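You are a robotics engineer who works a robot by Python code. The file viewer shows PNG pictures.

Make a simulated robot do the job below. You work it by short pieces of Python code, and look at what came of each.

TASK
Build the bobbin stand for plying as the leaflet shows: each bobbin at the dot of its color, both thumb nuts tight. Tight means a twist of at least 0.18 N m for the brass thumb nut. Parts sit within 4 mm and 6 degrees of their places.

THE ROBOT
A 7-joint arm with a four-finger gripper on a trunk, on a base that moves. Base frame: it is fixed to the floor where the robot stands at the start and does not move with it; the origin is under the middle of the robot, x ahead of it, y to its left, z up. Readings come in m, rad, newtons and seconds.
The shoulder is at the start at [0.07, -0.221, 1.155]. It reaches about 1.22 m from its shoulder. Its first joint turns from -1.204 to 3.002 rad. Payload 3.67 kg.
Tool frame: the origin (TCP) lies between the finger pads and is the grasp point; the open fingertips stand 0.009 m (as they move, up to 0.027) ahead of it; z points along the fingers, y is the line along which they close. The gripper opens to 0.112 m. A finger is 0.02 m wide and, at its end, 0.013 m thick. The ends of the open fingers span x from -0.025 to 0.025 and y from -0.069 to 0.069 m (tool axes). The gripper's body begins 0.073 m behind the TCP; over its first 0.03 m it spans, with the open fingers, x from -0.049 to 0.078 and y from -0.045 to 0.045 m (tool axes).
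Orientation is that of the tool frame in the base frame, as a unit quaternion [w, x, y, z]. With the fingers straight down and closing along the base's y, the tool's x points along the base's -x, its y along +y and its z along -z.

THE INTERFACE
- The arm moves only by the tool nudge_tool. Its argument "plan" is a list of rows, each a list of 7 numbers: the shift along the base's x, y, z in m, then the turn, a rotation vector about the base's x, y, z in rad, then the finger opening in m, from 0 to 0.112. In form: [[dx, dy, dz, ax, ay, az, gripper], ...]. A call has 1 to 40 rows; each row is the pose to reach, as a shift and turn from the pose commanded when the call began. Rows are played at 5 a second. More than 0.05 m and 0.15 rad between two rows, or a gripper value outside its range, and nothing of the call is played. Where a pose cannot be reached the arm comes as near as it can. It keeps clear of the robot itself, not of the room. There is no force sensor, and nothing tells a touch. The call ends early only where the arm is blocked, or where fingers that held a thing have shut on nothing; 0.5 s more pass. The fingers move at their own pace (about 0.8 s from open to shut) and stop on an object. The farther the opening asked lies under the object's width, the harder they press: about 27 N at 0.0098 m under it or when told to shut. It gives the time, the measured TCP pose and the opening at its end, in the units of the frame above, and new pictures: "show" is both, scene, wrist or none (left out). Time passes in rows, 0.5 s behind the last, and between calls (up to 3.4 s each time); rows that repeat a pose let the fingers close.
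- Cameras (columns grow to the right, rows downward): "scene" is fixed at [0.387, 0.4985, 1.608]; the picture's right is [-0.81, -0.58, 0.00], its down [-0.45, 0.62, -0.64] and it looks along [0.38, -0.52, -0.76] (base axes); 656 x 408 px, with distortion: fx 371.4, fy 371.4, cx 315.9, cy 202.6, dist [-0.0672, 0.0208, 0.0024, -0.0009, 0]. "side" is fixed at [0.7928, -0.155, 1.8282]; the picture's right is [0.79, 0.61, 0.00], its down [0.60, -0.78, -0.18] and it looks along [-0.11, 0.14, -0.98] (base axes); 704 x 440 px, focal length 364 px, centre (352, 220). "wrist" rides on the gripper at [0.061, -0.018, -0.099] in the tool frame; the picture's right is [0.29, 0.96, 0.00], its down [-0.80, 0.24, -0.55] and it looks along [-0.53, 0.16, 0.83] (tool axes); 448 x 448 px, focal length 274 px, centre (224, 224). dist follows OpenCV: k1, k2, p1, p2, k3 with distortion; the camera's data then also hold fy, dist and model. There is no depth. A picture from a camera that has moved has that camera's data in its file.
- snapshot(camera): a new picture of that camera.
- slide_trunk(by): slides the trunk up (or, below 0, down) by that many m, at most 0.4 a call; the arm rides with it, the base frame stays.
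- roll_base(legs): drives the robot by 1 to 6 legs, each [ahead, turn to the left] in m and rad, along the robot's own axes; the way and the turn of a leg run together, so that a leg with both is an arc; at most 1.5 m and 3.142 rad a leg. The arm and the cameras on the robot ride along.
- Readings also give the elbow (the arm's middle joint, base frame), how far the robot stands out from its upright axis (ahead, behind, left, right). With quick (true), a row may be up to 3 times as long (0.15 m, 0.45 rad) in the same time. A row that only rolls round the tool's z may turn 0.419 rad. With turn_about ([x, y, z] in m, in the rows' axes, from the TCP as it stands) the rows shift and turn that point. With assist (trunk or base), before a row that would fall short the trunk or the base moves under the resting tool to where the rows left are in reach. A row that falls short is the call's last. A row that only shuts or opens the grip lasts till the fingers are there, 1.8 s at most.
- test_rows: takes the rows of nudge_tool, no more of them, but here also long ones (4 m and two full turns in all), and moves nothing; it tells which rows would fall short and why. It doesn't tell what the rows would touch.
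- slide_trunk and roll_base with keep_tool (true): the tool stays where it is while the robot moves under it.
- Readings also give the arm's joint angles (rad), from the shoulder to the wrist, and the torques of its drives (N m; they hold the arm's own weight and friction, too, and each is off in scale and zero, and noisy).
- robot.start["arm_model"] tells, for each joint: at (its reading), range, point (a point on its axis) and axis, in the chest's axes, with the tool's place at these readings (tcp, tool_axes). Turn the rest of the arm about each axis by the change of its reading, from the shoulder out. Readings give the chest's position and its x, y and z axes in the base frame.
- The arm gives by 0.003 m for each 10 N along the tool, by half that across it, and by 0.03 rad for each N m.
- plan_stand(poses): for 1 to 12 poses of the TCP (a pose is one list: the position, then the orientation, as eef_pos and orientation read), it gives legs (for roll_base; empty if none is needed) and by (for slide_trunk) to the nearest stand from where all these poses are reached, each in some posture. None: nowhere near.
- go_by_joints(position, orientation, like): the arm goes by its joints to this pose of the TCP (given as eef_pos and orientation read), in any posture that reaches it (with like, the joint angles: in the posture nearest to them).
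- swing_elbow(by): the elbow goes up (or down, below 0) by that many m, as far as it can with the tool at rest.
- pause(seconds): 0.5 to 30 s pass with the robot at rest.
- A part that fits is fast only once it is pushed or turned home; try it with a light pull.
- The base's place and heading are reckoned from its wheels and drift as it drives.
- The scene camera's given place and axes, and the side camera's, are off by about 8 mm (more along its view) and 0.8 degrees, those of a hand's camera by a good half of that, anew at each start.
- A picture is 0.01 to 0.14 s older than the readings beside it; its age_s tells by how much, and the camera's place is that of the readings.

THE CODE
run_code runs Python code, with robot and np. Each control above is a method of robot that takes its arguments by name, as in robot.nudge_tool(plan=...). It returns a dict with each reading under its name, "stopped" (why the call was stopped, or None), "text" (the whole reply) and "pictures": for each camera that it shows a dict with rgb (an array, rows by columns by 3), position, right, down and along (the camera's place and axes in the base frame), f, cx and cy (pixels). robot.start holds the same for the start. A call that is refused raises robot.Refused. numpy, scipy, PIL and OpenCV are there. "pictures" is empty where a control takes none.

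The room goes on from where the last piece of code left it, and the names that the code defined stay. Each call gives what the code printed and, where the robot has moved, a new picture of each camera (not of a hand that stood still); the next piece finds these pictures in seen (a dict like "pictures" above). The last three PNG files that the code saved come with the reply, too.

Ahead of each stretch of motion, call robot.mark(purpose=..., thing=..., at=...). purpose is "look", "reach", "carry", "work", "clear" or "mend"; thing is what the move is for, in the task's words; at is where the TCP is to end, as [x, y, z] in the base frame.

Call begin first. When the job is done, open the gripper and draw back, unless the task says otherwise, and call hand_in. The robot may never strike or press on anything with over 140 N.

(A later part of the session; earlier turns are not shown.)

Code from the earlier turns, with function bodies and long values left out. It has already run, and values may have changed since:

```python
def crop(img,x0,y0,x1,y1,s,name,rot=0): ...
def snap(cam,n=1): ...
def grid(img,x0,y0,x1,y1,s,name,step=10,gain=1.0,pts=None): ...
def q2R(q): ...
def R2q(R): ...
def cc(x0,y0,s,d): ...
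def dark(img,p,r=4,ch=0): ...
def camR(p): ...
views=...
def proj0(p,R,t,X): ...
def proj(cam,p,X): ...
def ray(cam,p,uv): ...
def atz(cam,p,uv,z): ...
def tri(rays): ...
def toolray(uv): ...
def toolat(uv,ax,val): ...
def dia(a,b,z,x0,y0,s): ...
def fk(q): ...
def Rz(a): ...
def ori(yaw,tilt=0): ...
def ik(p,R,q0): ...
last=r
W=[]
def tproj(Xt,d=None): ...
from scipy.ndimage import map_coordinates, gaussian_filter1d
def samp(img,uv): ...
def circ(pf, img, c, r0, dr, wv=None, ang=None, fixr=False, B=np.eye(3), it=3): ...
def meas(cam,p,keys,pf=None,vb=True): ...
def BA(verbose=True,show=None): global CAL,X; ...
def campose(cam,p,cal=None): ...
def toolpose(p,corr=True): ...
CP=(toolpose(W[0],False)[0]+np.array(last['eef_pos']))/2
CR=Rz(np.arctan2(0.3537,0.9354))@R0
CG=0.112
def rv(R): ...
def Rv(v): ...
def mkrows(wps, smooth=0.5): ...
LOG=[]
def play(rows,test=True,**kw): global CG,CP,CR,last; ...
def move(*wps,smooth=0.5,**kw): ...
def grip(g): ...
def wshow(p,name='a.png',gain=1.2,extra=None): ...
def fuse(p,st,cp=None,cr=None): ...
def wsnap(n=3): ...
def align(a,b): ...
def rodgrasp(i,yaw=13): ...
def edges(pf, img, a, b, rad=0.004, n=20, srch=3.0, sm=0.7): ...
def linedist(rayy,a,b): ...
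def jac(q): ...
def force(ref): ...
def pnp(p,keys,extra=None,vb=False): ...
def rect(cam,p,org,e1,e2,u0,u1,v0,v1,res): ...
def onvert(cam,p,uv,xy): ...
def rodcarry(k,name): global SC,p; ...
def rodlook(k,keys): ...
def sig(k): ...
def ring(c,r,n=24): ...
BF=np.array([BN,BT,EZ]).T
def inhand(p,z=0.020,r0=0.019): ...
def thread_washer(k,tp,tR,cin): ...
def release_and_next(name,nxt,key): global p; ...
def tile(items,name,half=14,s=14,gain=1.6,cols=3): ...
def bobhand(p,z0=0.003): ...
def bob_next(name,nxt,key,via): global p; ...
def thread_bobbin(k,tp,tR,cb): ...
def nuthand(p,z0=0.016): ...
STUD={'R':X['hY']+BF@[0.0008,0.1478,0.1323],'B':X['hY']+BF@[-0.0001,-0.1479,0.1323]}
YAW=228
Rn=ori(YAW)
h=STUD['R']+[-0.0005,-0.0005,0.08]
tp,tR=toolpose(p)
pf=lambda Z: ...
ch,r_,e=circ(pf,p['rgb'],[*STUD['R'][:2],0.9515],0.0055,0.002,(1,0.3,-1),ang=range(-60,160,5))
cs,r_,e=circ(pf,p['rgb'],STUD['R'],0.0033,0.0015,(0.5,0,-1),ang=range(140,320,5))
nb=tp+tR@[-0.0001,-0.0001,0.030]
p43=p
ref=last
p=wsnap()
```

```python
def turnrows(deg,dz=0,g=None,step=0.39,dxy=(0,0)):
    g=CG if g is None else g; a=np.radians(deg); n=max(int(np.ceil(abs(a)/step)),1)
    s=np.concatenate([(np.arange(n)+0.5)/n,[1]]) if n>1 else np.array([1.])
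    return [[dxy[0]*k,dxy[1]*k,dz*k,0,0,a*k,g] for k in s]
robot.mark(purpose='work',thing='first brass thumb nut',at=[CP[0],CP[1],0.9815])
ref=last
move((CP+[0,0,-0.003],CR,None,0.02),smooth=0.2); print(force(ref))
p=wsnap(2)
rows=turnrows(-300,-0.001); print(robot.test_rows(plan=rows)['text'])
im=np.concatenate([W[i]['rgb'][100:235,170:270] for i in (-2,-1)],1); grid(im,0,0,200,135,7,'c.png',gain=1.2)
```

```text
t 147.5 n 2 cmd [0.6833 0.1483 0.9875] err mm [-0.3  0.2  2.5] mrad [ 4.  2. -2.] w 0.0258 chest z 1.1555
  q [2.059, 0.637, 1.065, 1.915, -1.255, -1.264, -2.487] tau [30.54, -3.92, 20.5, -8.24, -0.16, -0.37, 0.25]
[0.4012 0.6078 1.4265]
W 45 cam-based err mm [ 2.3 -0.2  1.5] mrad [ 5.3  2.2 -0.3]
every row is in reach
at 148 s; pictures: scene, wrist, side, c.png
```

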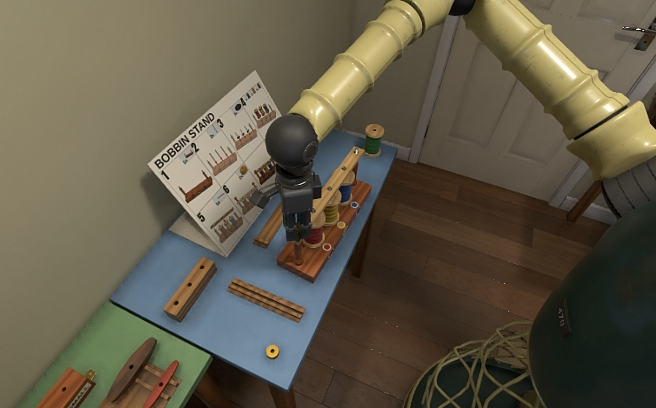

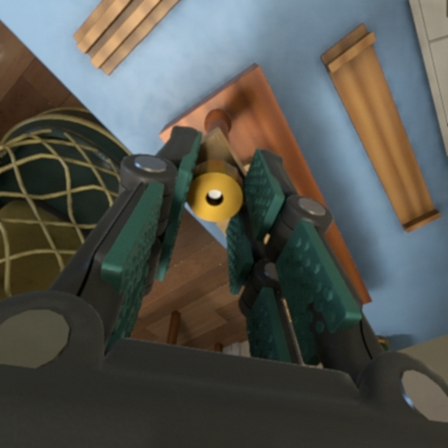

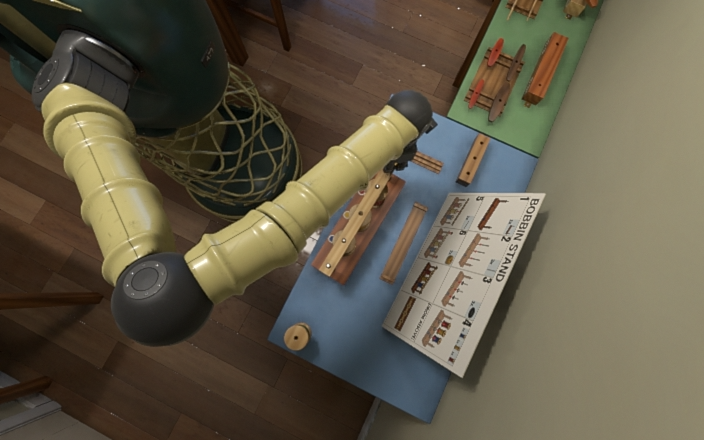

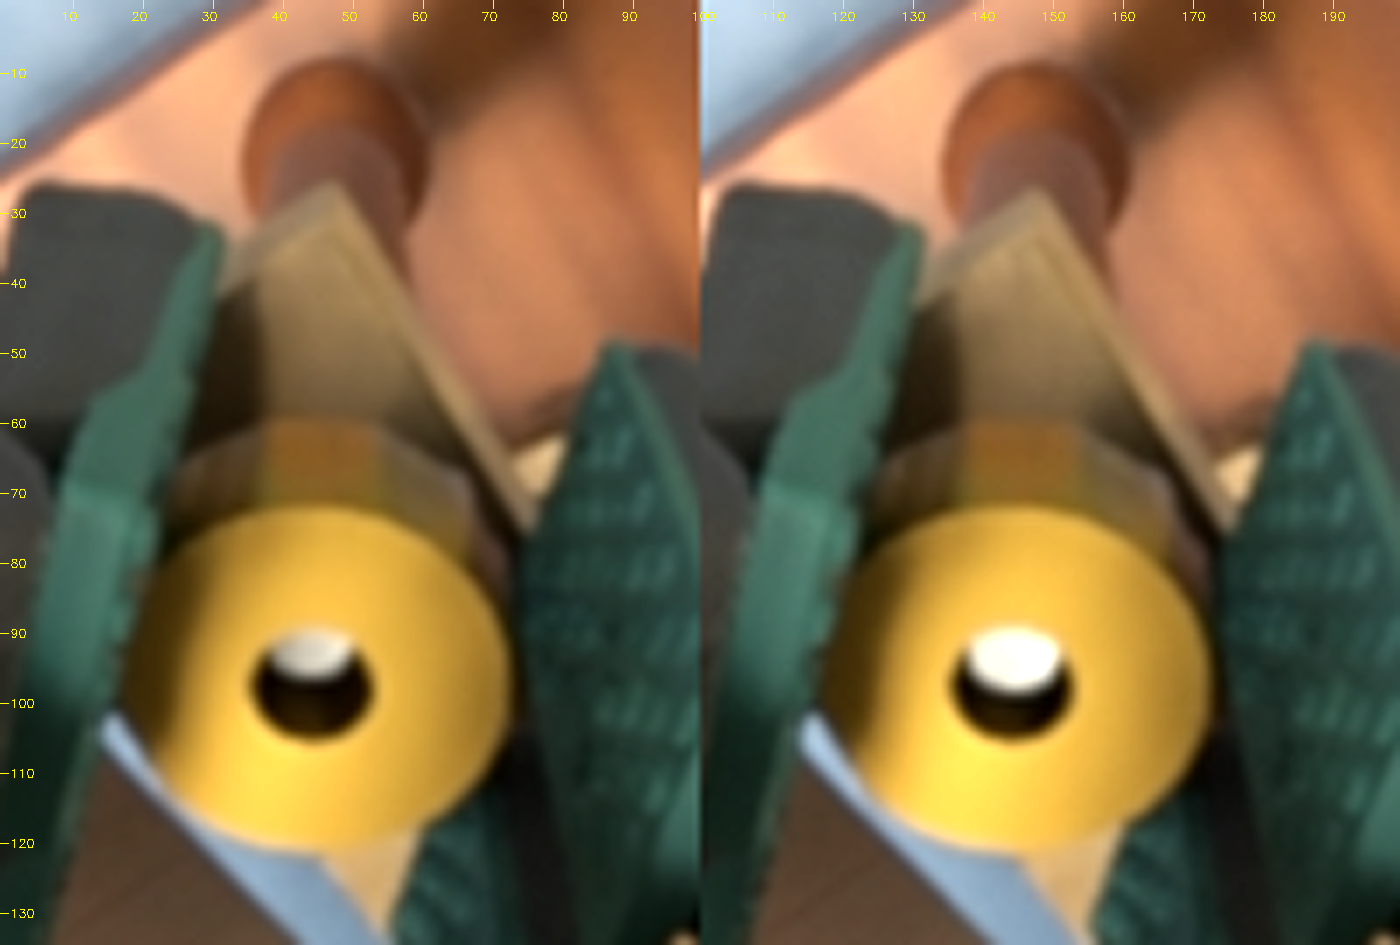

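```python
def nutshow(n=3):
    im=np.concatenate([W[i]['rgb'][120:235,175:255] for i in range(-n,0)],1); grid(im,0,0,80*n,115,6 if n>2 else 8,'c.png',gain=1.2)
try:
    play(turnrows(-300,-0.002))
except robot.Refused as e:
    print(e)
print(force(ref)); p=wsnap(2); nutshow()
```

```text
t 150.9 n 15 cmd [0.6833 0.1483 0.9855] err mm [0.1 1.2 2. ] mrad [ 6.  1. -3.] w 0.0258 chest z 1.1531
  q [2.529, 0.08, 0.307, 1.916, -0.38, -0.686, 2.133] tau [26.93, 3.94, 5.66, -14.93, 0.08, -0.04, 0.16]
[-19.4612  12.809    8.7949]
W 46 cam-based err mm [-0.3  0.   2.7] mrad [ 3.8  1.7 -2.8]
at 151 s; pictures: scene, wrist, side, c.png
```

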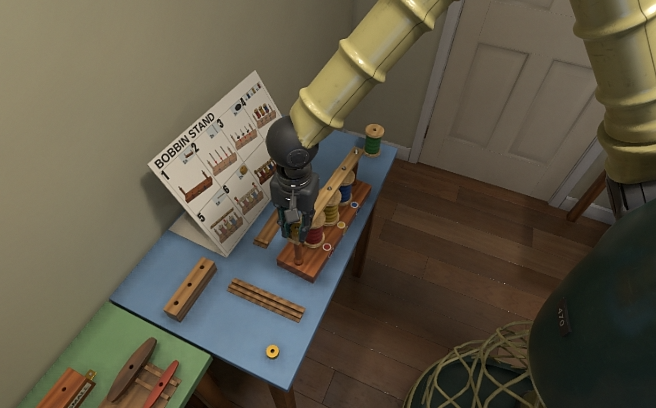

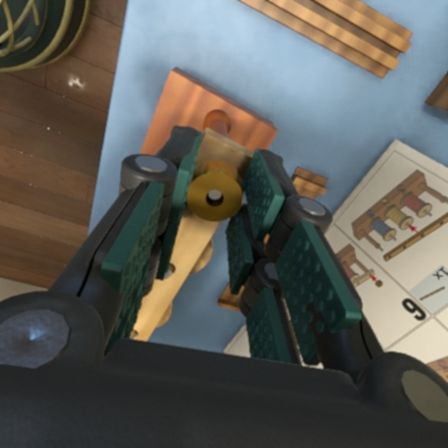

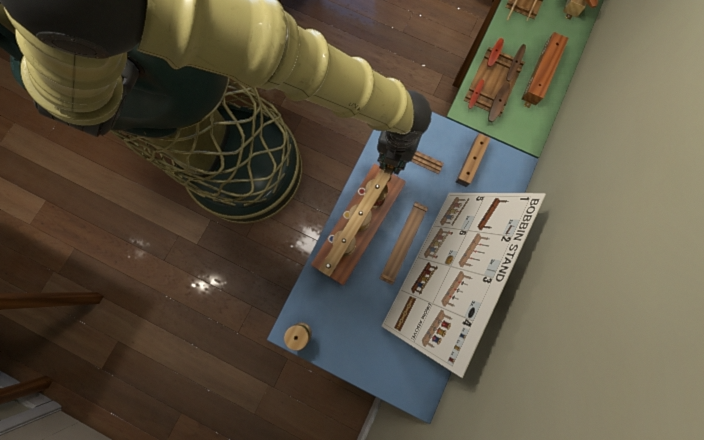

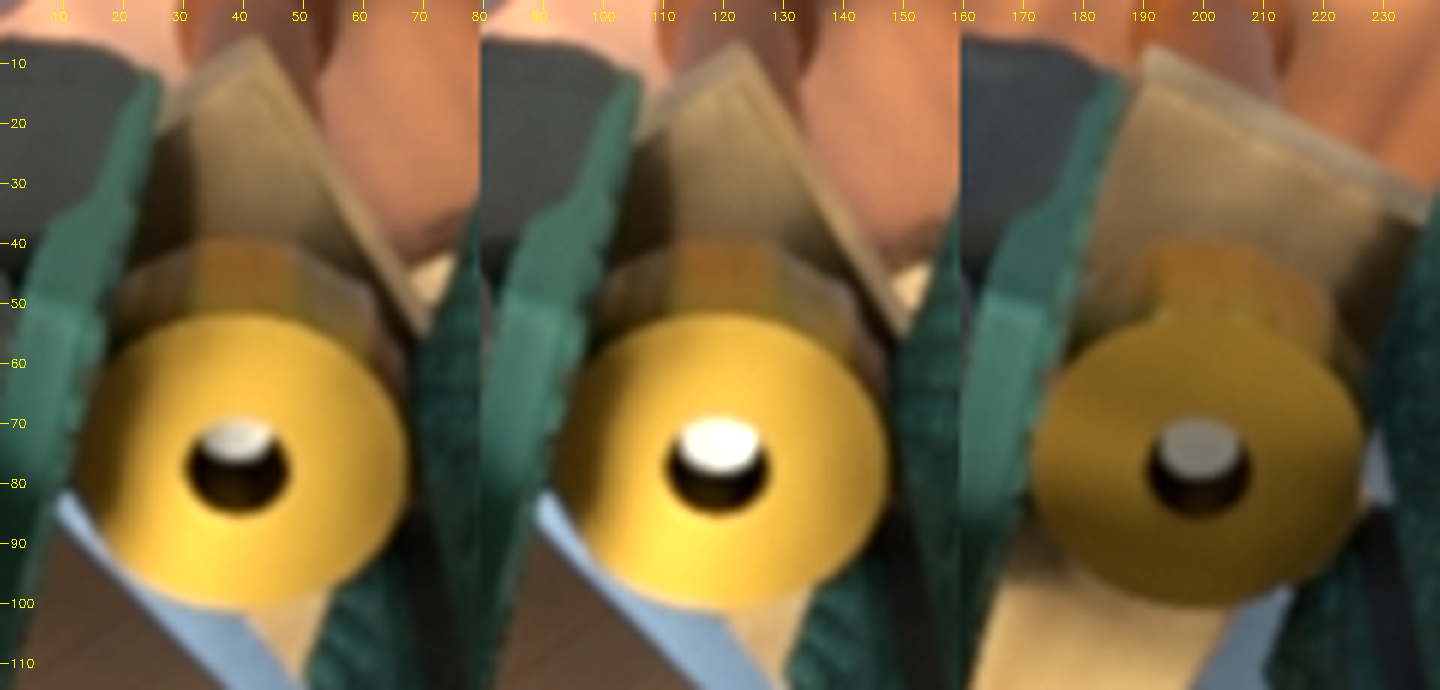

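```python
def studdepth(p):
    # rows of the far edges of the stud top and of the bore, along the line through the nut's axis
    zs=np.linspace(-0.012,0.0,121); Z=np.stack([zs+0.003,0*zs,0*zs+0.016],1)
    v=np.mean([samp(p['rgb'],tproj(Z+[0,y,0])) for y in (-.0006,0,.0006)],0); g=gaussian_filter1d(v,3,axis=0,order=1)
    xs=Z[:,0]; hb=xs[np.argmin(g[:,0]*(xs>-0.007))]; st=xs[np.argmax(g[:,2]*(xs>hb+0.0003))]
    d=((st+0.0031)-(hb+0.0041))/0.53; print('bore edge',round(hb*1000,2),'stud edge',round(st*1000,2),'stud below nut top mm',round(d*1000,2)); return d
for i in (-3,-2,-1): studdepth(W[i])
def stroke(back,fwd,dzb,dzf,g=0.019):
    global p
    grip(0.036)
    play(turnrows(back,dzb))
    grip(g)
    play(turnrows(-fwd,dzf))
    p=wsnap(3); studdepth(p); nutshow()
stroke(300,330,0.001,-0.002)
```

```text
bore edge -4.0 stud edge 0.9 stud below nut top mm 7.36
bore edge -4.0 stud edge -0.2 stud below nut top mm 5.28
bore edge -4.4 stud edge -0.8 stud below nut top mm 4.91
t 151.6 n 1 cmd [0.6833 0.1483 0.9855] err mm [ 0.2 -0.1  2.3] mrad [1. 2. 1.] w 0.0355 chest z 1.1531
  q [2.527, 0.082, 0.307, 1.916, -0.382, -0.684, 2.128] tau [29.04, 3.39, 7.46, -15.33, 0.08, -0.05, 0.21]
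t 155.0 n 15 cmd [0.6833 0.1483 0.9865] err mm [-0.5  0.4  0.6] mrad [-0. -0.  5.] w 0.0355 chest z 1.1547
  q [2.054, 0.637, 1.068, 1.916, -1.264, -1.265, -2.489] tau [30.94, -6.11, 21.8, -7.43, 0.25, 0.09, 0.22]
t 155.6 n 1 cmd [0.6833 0.1483 0.9865] err mm [-0.6  0.5  0.4] mrad [ 3. -1.  5.] w 0.026 chest z 1.1547
  q [2.054, 0.637, 1.068, 1.916, -1.264, -1.264, -2.489] tau [31.33, -4.17, 21.75, -7.77, 0.02, -0.25, 0.27]
t 159.2 n 16 cmd [0.6833 0.1483 0.9845] err mm [ 0.6 -0.1  0.5] mrad [ 3.  3. -3.] w 0.026 chest z 1.1546
  q [2.548, -0.002, 0.237, 1.916, -0.209, -0.656, 2.512] tau [28.09, 6.4, 3.57, -16.95, -0.02, 0.06, 0.19]
W 47 cam-based err mm [2.1 1.  1.6] mrad [ 2.7  1.5 -5. ]
bore edge -4.5 stud edge 1.5 stud below nut top mm 9.43
at 159 s; pictures: scene, wrist, side, c.png
```

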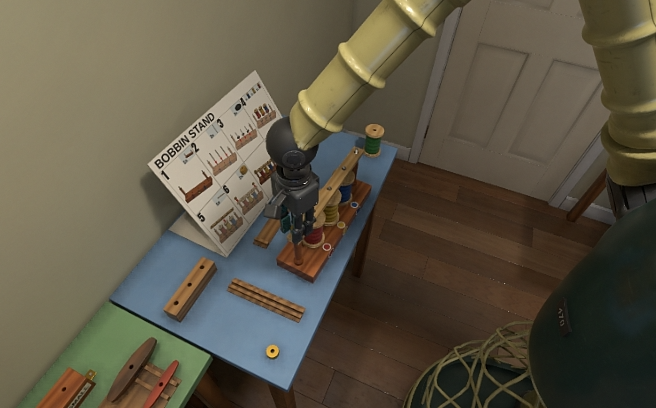

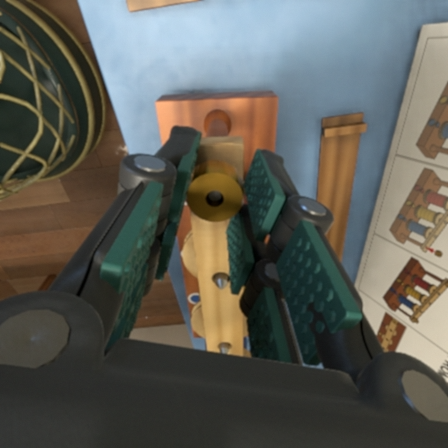

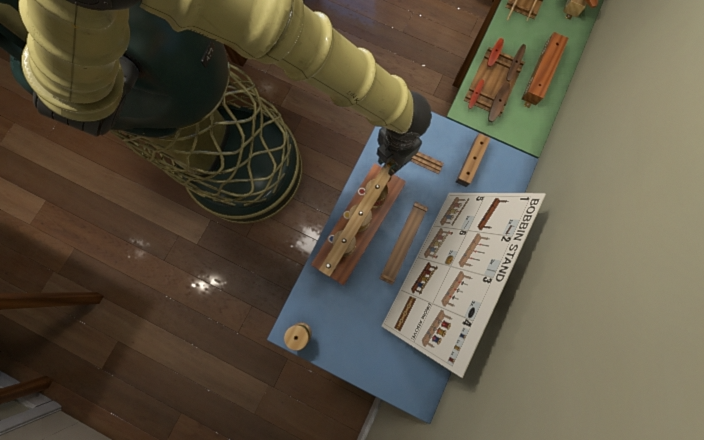

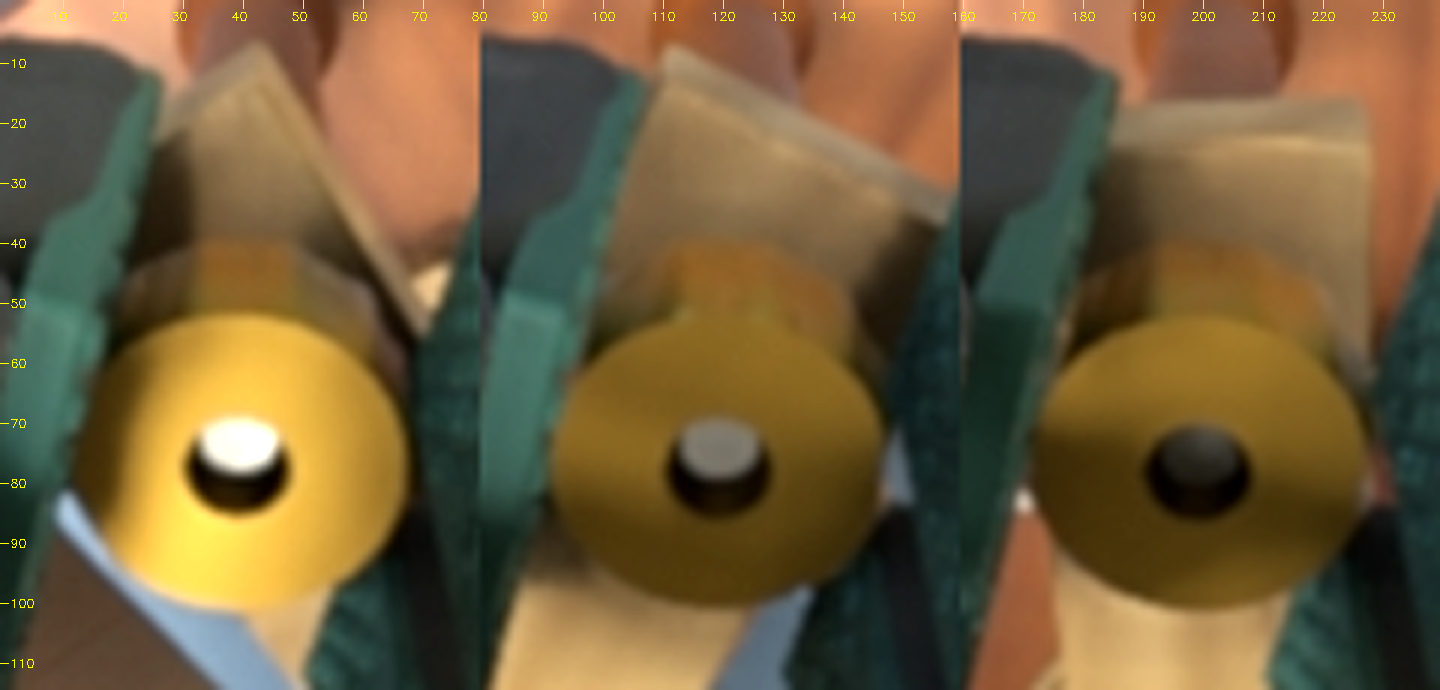

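```python
stroke(330,330,0.0005,-0.0012,g=0.020)
```

```text
t 159.8 n 1 cmd [0.6833 0.1483 0.9845] err mm [ 1.  -0.3  0.4] mrad [2. 1. 2.] w 0.0363 chest z 1.1547
  q [2.548, -0.002, 0.237, 1.916, -0.211, -0.656, 2.506] tau [28.09, 5.41, 5.02, -15.52, 0.15, 0.03, 0.17]
t 163.5 n 16 cmd [0.6833 0.1483 0.985 ] err mm [ 0.5  0.1 -0.2] mrad [-3.  1.  5.] w 0.0363 chest z 1.154
  q [2.049, 0.637, 1.073, 1.915, -1.265, -1.271, -2.489] tau [30.85, -5.62, 21.78, -8.0, 0.17, 0.0, 0.17]
t 164.0 n 1 cmd [0.6833 0.1483 0.985 ] err mm [ 0.7  0.1 -0.5] mrad [-1.  2.  1.] w 0.0255 chest z 1.154
  q [2.049, 0.639, 1.072, 1.915, -1.264, -1.269, -2.485] tau [30.59, -3.91, 21.86, -8.18, -0.04, -0.24, 0.32]
t 167.6 n 16 cmd [0.6833 0.1483 0.9838] err mm [ 0.5  2.1 -0.6] mrad [ 1. -2. -2.] w 0.0255 chest z 1.1544
  q [2.545, 0.007, 0.246, 1.916, -0.237, -0.654, 2.534] tau [29.08, 7.86, 4.01, -14.84, 0.01, -0.32, 0.27]
W 48 cam-based err mm [1.9 1.4 0.2] mrad [ 2.3 -1.5  0.5]
bore edge -5.2 stud edge -2.7 stud below nut top mm 2.83
at 168 s; pictures: scene, wrist, side, c.png
```

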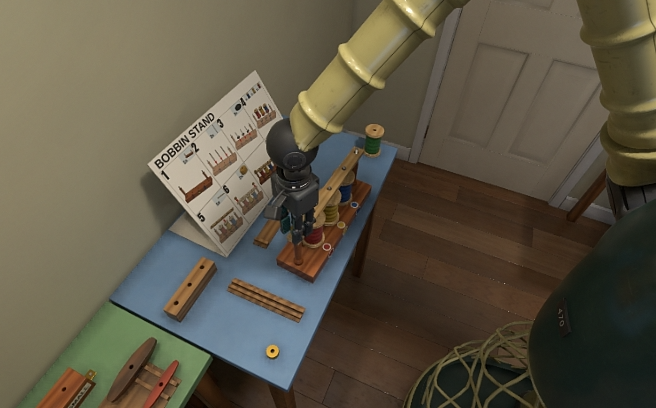

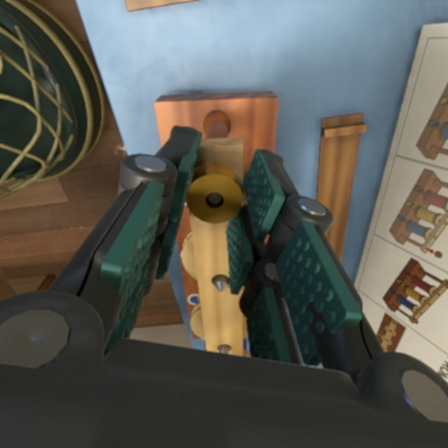

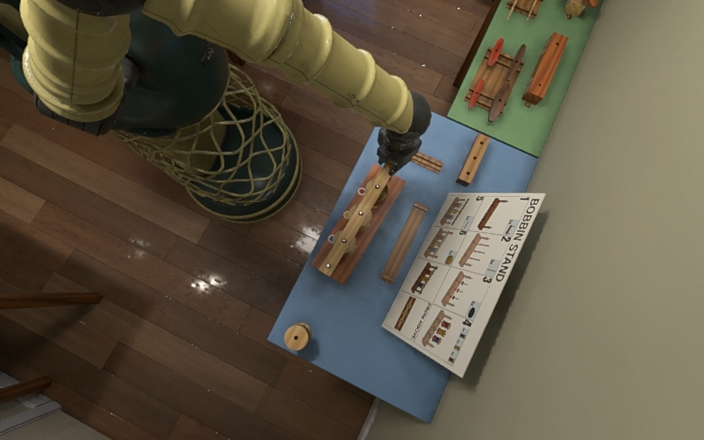

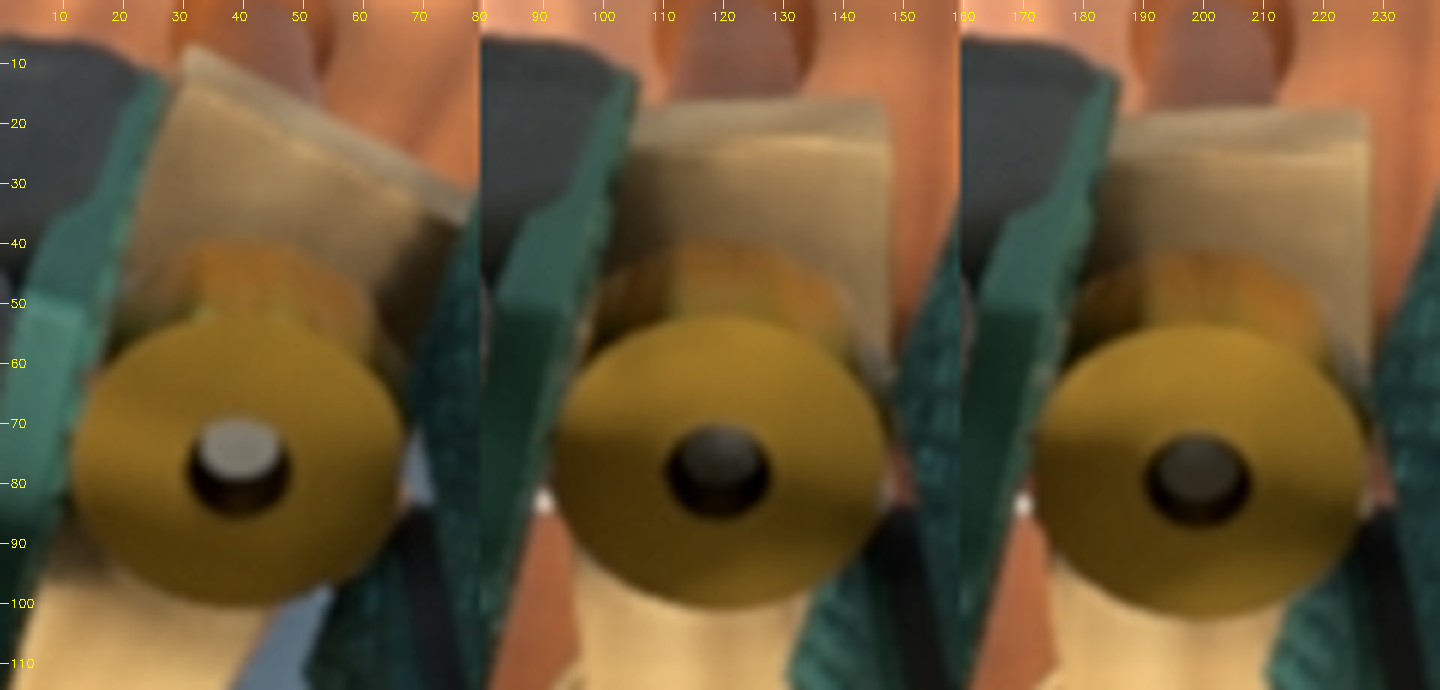

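```python
def studdepth(p):
    c,r,e=circ(tproj,p['rgb'],[0,0,0.015],0.004,0.002,(1,0.5,-1.5))
    xs=np.linspace(-0.006,0.003,91)
    v=np.mean([samp(p['rgb'],tproj(c+np.stack([xs,0*xs+y,0*xs],1))) for y in (-.0006,-.0003,0,.0003,.0006)],0)[:,2]
    lo=v[(xs>-0.0045)&(xs<-0.001)].min(); hi=v[(xs>0.0005)].max(); i0=np.argmin(np.where((xs>-0.0045)&(xs<-0.001),v,1e9)); j=i0+np.argmax(v[i0:]>(lo+hi)/2)
    st=np.interp((lo+hi)/2,v[j-1:j+1],xs[j-1:j+1]); d=(st+0.0031)/0.54
    print('bore',(c*1000).round(2),round(r*1000,2),'stud edge',round(st*1000,2),'stud below nut top mm',round(d*1000,2)); return d
for i in range(44,49): studdepth(W[i])
im=np.concatenate([W[i]['rgb'][183:213,200:230] for i in range(44,49)],1); grid(im,0,0,150,30,10,'a.png',gain=2.5)
im=np.concatenate([W[i]['rgb'][130:300,180:255] for i in range(47,49)],1); grid(im,0,0,150,170,7,'b.png',gain=1.3)
```

```text
bore [ 0.77 -0.36 15.  ] 3.91 stud edge 0.64 stud below nut top mm 6.93
bore [ 0.88 -0.41 15.  ] 3.96 stud edge -0.56 stud below nut top mm 4.71
bore [ 0.72 -0.26 15.  ] 4.09 stud edge -0.94 stud below nut top mm 4.01
bore [ 0.32 -0.17 15.  ] 4.01 stud edge 0.9 stud below nut top mm 7.4
bore [-0.43  0.01 15.  ] 4.03 stud edge -1.56 stud below nut top mm 2.85
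at 168 s; pictures: a.png, b.png
```

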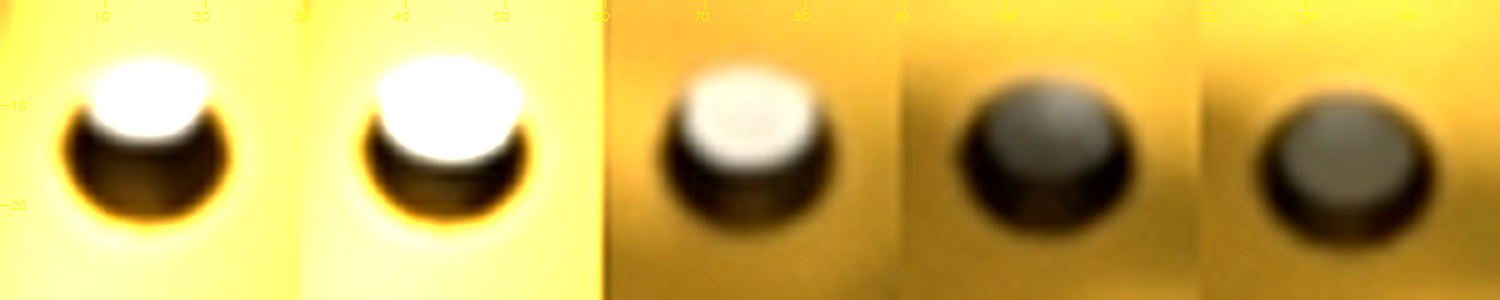

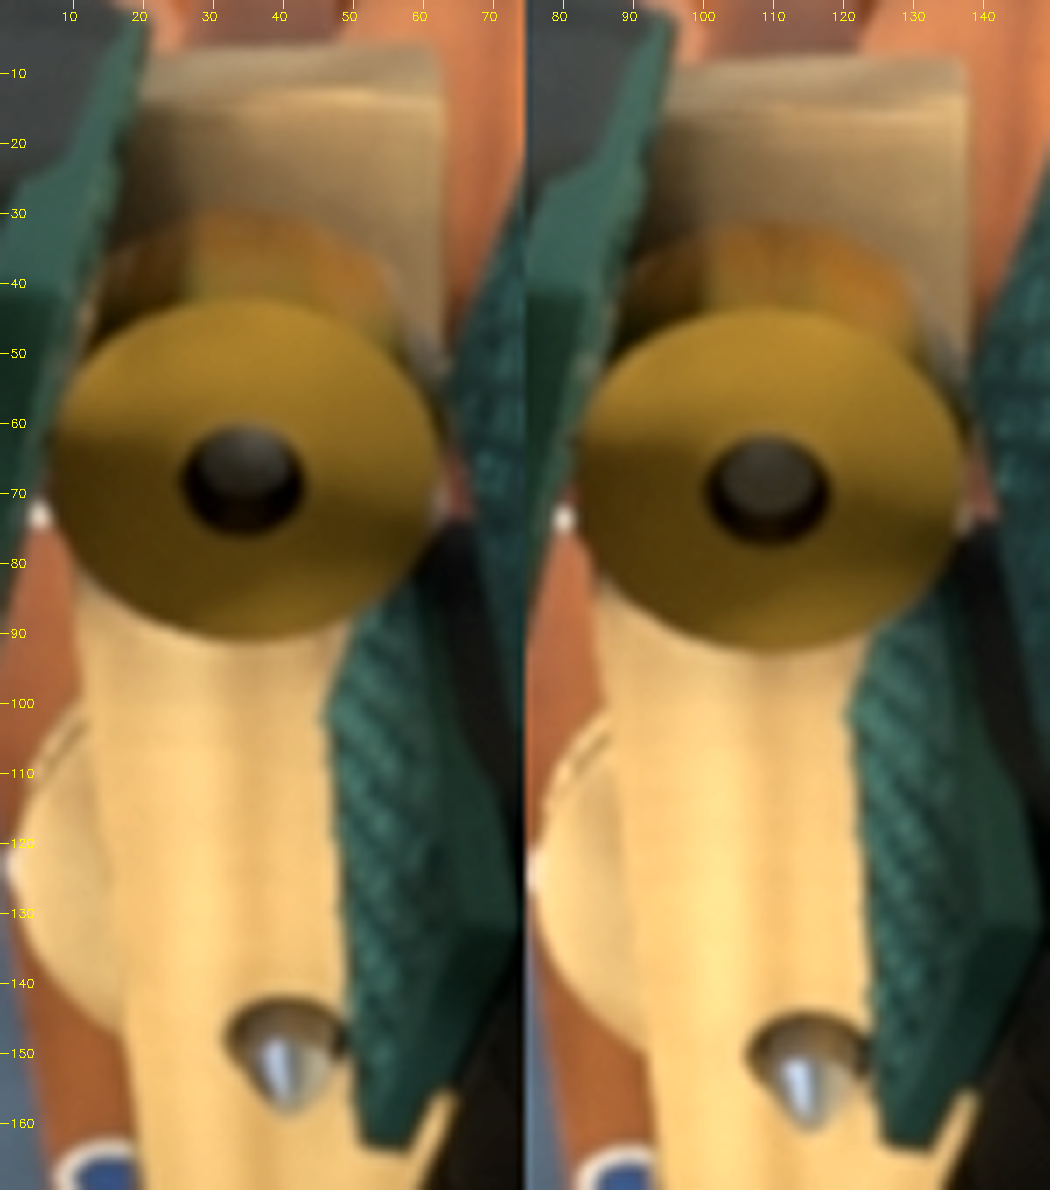

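```python
stroke(330,330,0.0015,-0.001,g=0.020)
im=np.concatenate([W[i]['rgb'][183:213,200:230] for i in range(-5,0)],1); grid(im,0,0,150,30,10,'a.png',gain=2.5)
```

```text
t 168.2 n 1 cmd [0.6833 0.1483 0.9838] err mm [-0.8  1.   0.5] mrad [ 1. -2. -2.] w 0.0358 chest z 1.1545
  q [2.546, 0.005, 0.246, 1.918, -0.236, -0.656, 2.534] tau [27.76, 5.27, 5.47, -16.11, 0.16, -0.09, 0.15]
t 171.9 n 16 cmd [0.6833 0.1483 0.9853] err mm [-0.3  0.8 -0.5] mrad [-3.  1.  3.] w 0.0358 chest z 1.1554
  q [2.039, 0.642, 1.084, 1.916, -1.272, -1.276, -2.484] tau [31.24, -5.18, 21.74, -6.99, 0.13, 0.08, 0.3]
t 172.4 n 1 cmd [0.6833 0.1483 0.9853] err mm [0.6 1.3 0.4] mrad [-1.  2.  3.] w 0.0255 chest z 1.1554
  q [2.04, 0.642, 1.084, 1.915, -1.272, -1.278, -2.484] tau [31.48, -6.68, 22.08, -5.65, 0.26, 0.01, 0.29]
t 176.1 n 16 cmd [0.6833 0.1483 0.9843] err mm [-0.4  2.   0.5] mrad [0. 3. 1.] w 0.0255 chest z 1.1549
  q [2.538, 0.028, 0.264, 1.916, -0.278, -0.663, 2.566] tau [29.1, 5.31, 4.7, -16.69, -0.17, -0.08, 0.23]
W 49 cam-based err mm [2.  1.4 0.1] mrad [3.1 1.7 2.8]
bore [ 0.34 -0.23 15.  ] 3.99 stud edge -2.29 stud below nut top mm 1.49
at 176 s; pictures: scene, wrist, side, c.png, a.png
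```

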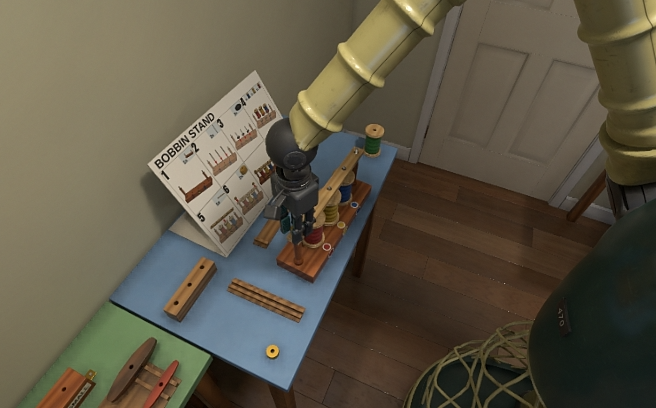

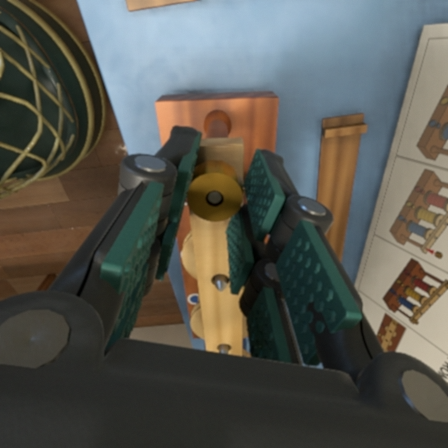

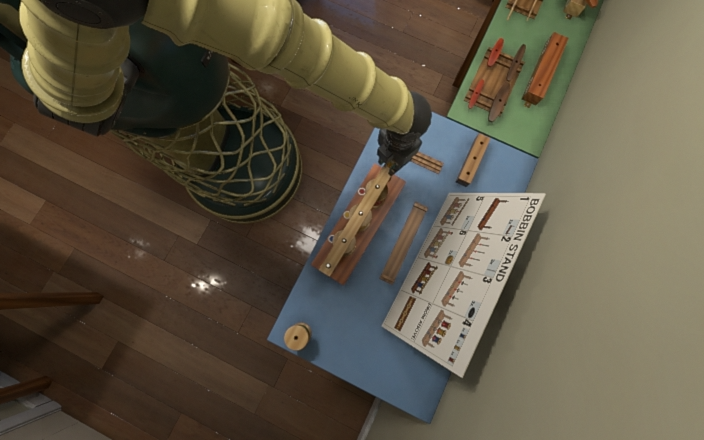

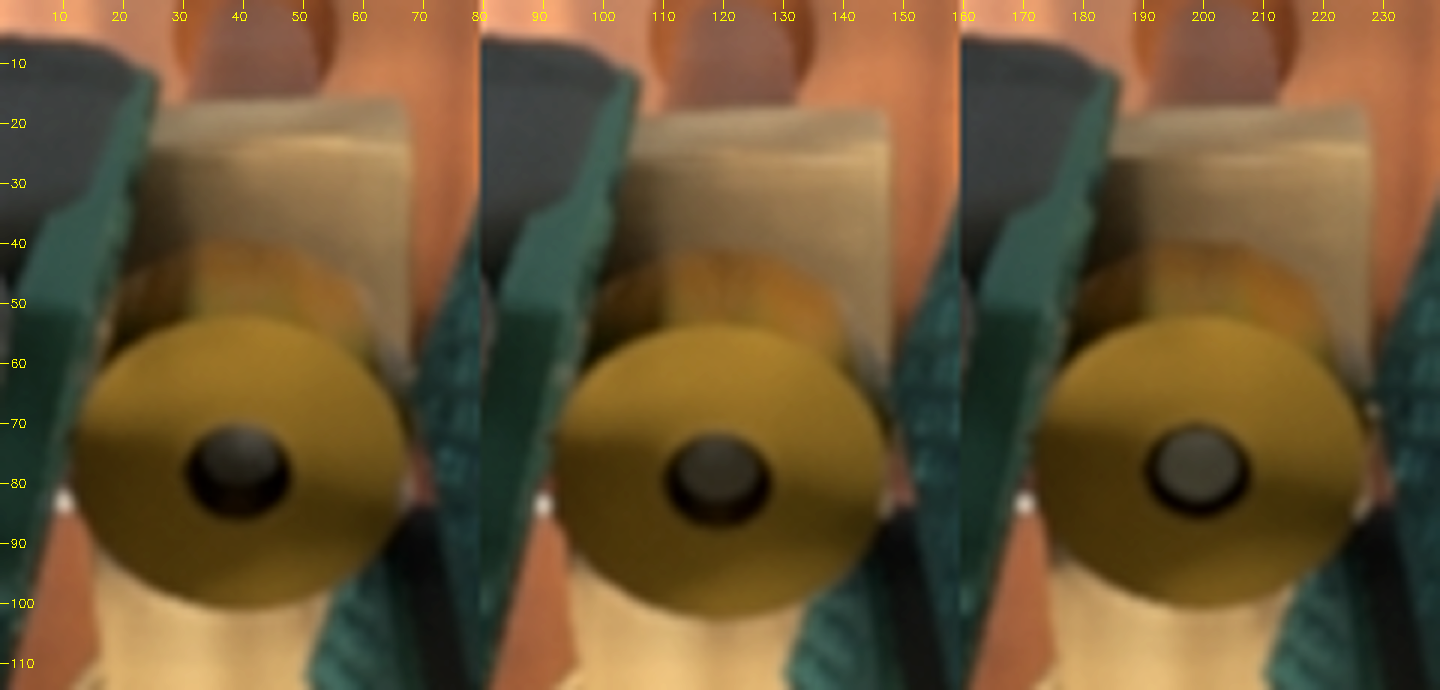

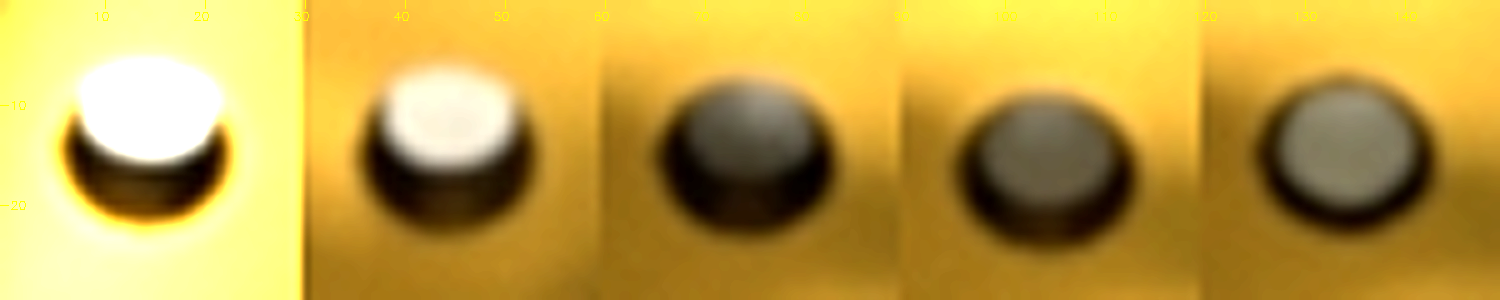

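```python
print(toolat((220.3,279.3),2,0.031), np.hypot(*toolat((220.3,279.3),2,0.031)[:2]),np.hypot(*toolat((220.3,279.3),2,0.033)[:2]))
print('tau7 free',np.mean([l[2]['joint torques'][6] for l in LOG]),np.std([l[2]['joint torques'][6] for l in LOG]))
T0=np.mean([l[2]['joint torques'][6] for l in LOG])
def creep(back,parts,dzb,g=0.020):
    global p
    grip(0.036); play(turnrows(back,dzb)); grip(g)
    for a in parts:
        play(turnrows(-a,-0.0012*a/360,step=0.33))
        t=last['joint torques'][6]-T0; print('TORQUE',round(t,2))
        if abs(t)>0.10: break
    p=wsnap(3); studdepth(p); nutshow()
creep(330,[150,90,90],0.0003)
```

```text
[-0.0654  0.0218  0.031 ] 0.06894539186863713 0.0710033082317799
tau7 free 0.229875 0.041907450113315176
t 176.7 n 1 cmd [0.6833 0.1483 0.9843] err mm [1.8 0.7 1. ] mrad [-1.  2. -0.] w 0.0362 chest z 1.1551
  q [2.539, 0.028, 0.264, 1.915, -0.278, -0.665, 2.566] tau [27.88, 6.05, 6.32, -15.91, 0.17, -0.05, 0.19]
t 180.3 n 16 cmd [0.6833 0.1483 0.9846] err mm [0.3 1.5 1.2] mrad [-1.  2.  3.] w 0.0362 chest z 1.1553
  q [2.039, 0.642, 1.084, 1.915, -1.272, -1.278, -2.484] tau [30.65, -5.02, 21.89, -7.21, 0.2, 0.04, 0.26]
t 181.1 n 1 cmd [0.6833 0.1483 0.9846] err mm [0.1 0.2 1.4] mrad [-1.  2.  1.] w 0.0261 chest z 1.1553
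  q [2.039, 0.642, 1.084, 1.915, -1.271, -1.278, -2.484] tau [31.03, -4.89, 22.08, -7.23, 0.1, 0.01, 0.32]
t 183.3 n 9 cmd [0.6833 0.1483 0.9841] err mm [0.1 1.6 1.8] mrad [ 3. -3. -0.] w 0.0261 chest z 1.1551
  q [2.253, 0.511, 0.792, 1.918, -1.087, -1.052, 0.042] tau [29.43, -5.14, 16.83, -8.01, 0.47, -0.59, 0.32]
TORQUE 0.09
t 184.8 n 6 cmd [0.6833 0.1483 0.9838] err mm [0.7 1.9 0.4] mrad [ 2. -0. -3.] w 0.0258 chest z 1.1548
  q [2.412, 0.321, 0.538, 1.916, -0.815, -0.843, 1.429] tau [30.29, -2.42, 15.54, -13.77, 0.27, 0.08, 0.24]
TORQUE 0.01
t 186.3 n 6 cmd [0.6833 0.1483 0.9835] err mm [0.7 1.9 0.5] mrad [2. 1. 1.] w 0.0258 chest z 1.1551
  q [2.531, 0.045, 0.279, 1.915, -0.318, -0.67, 2.597] tau [28.3, 5.79, 5.67, -16.21, 0.13, 0.08, 0.28]
TORQUE 0.05
W 50 cam-based err mm [2.1 1.5 0.5] mrad [3.  2.  3.8]
bore [ 0.43 -0.2  15.  ] 4.03 stud edge -2.63 stud below nut top mm 0.88
at 186 s; pictures: scene, wrist, side, c.png
```

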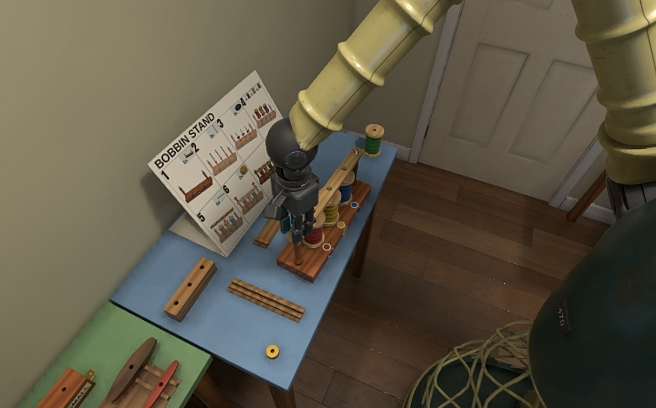

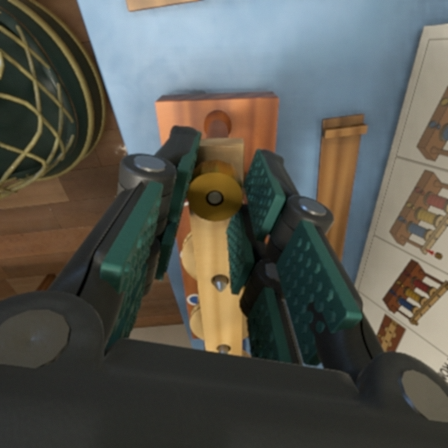

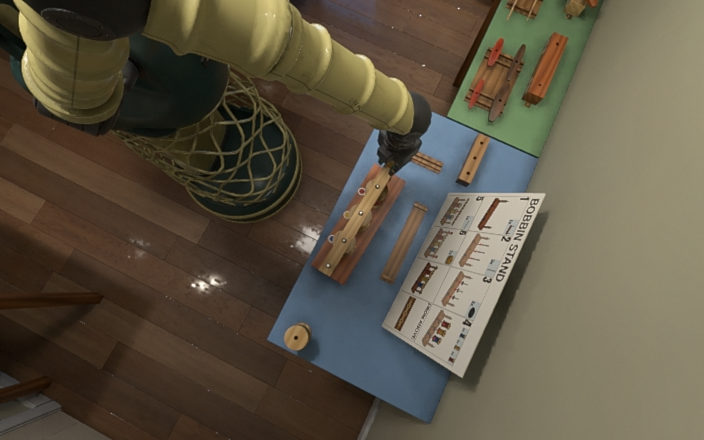

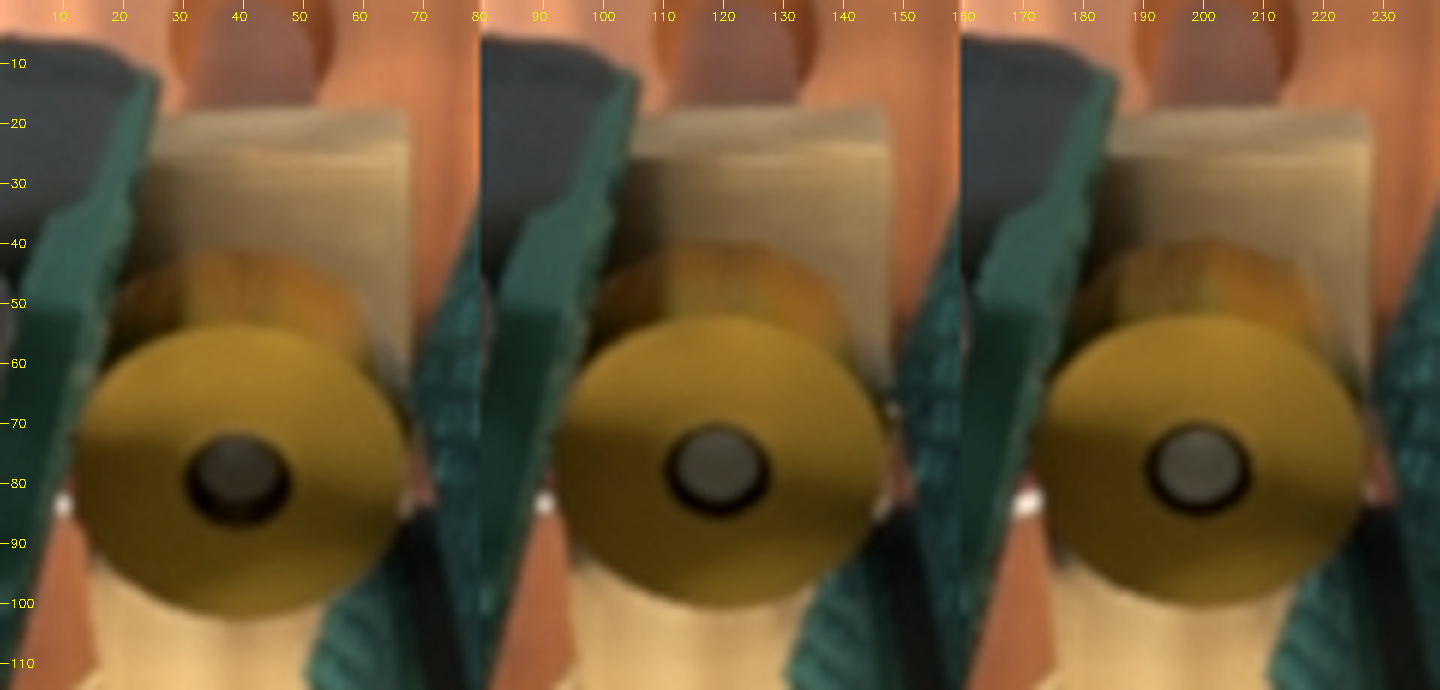

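```python
def nutang(p,name=None):
    # unwrap the side of the nut around the tool axis; the phase of the corners from the lower outline
    c,r,e=circ(tproj,p['rgb'],[0,0,0.015],0.004,0.002,(1,0.5,-1.5)); zt=0.015+c[0]/0.54
    A=np.radians(np.arange(-75,60,1.)); zs=np.linspace(-0.002,0.022,49)
    Z=np.stack([0.0132*np.cos(A)[None]+0*zs[:,None],0.0132*np.sin(A)[None]+0*zs[:,None],zt+zs[:,None]+0*A[None]],-1)
    return samp(p['rgb'],tproj(Z.reshape(-1,3))).reshape(len(zs),len(A),3)[::-1].astype(np.uint8)
def unwrapshow(n):
    im=np.vstack([nutang(W[i]) for i in range(-n,0)]); grid(im,0,0,im.shape[1],im.shape[0],5,'a.png',gain=1.5)
grip(0.036); play(turnrows(130,-0.0005)); grip(0.0)
p=wsnap(3); studdepth(p)
for a in (15,15):
    play([[0,0,0,0,0,-np.radians(a)*k,0.0] for k in (0.5,1)])
    t=last['joint torques'][6]-T0; print('TORQUE',round(t,2)); p=wsnap(3)
    if t>0.27: break
nutshow(); unwrapshow(5)
```

```text
t 186.8 n 1 cmd [0.6833 0.1483 0.9835] err mm [0.9 2.  0.2] mrad [-3.  0. -0.] w 0.0367 chest z 1.155
  q [2.531, 0.044, 0.278, 1.915, -0.316, -0.67, 2.599] tau [28.7, 4.21, 6.41, -15.0, 0.13, -0.02, 0.16]
t 188.8 n 7 cmd [0.6833 0.1483 0.983 ] err mm [0.  0.7 0.2] mrad [-3. -5.  0.] w 0.0367 chest z 1.155
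  q [2.337, 0.424, 0.663, 1.918, -0.972, -0.948, 0.843] tau [29.86, -5.18, 17.42, -11.38, 0.09, -0.02, 0.22]
t 189.3 n 1 cmd [0.6833 0.1483 0.983 ] err mm [0.8 0.2 2. ] mrad [-1. -4.  0.] w 0.0255 chest z 1.155
  q [2.337, 0.424, 0.663, 1.918, -0.972, -0.948, 0.84] tau [29.55, -3.8, 15.87, -12.21, 0.14, -0.14, 0.22]
W 51 cam-based err mm [1.3 1.8 0.5] mrad [-0.9 -2.2  2.4]
bore [ 0.28 -0.16 15.  ] 4.15 stud edge -2.93 stud below nut top mm 0.31
t 190.2 n 2 cmd [0.6833 0.1483 0.983 ] err mm [0.4 0.2 2.1] mrad [ 4. -2.  4.] w 0.0263 chest z 1.1546
  q [2.363, 0.393, 0.621, 1.92, -0.927, -0.908, 1.068] tau [29.51, -4.6, 14.86, -12.37, 0.35, -0.28, 0.46]
TORQUE 0.23
W 52 cam-based err mm [1.  1.9 1.6] mrad [ 0.8 -2.   5.1]
t 191.1 n 2 cmd [0.6833 0.1483 0.983 ] err mm [0.8 0.3 1.9] mrad [-0. -4.  7.] w 0.0255 chest z 1.1558
  q [2.389, 0.354, 0.576, 1.918, -0.873, -0.871, 1.29] tau [29.79, -2.88, 14.06, -11.46, 0.54, -0.58, 0.48]
TORQUE 0.25
W 53 cam-based err mm [1.4 1.8 0.3] mrad [-0.7 -1.8  8.4]
at 191 s; pictures: scene, wrist, side, c.png, a.png
```

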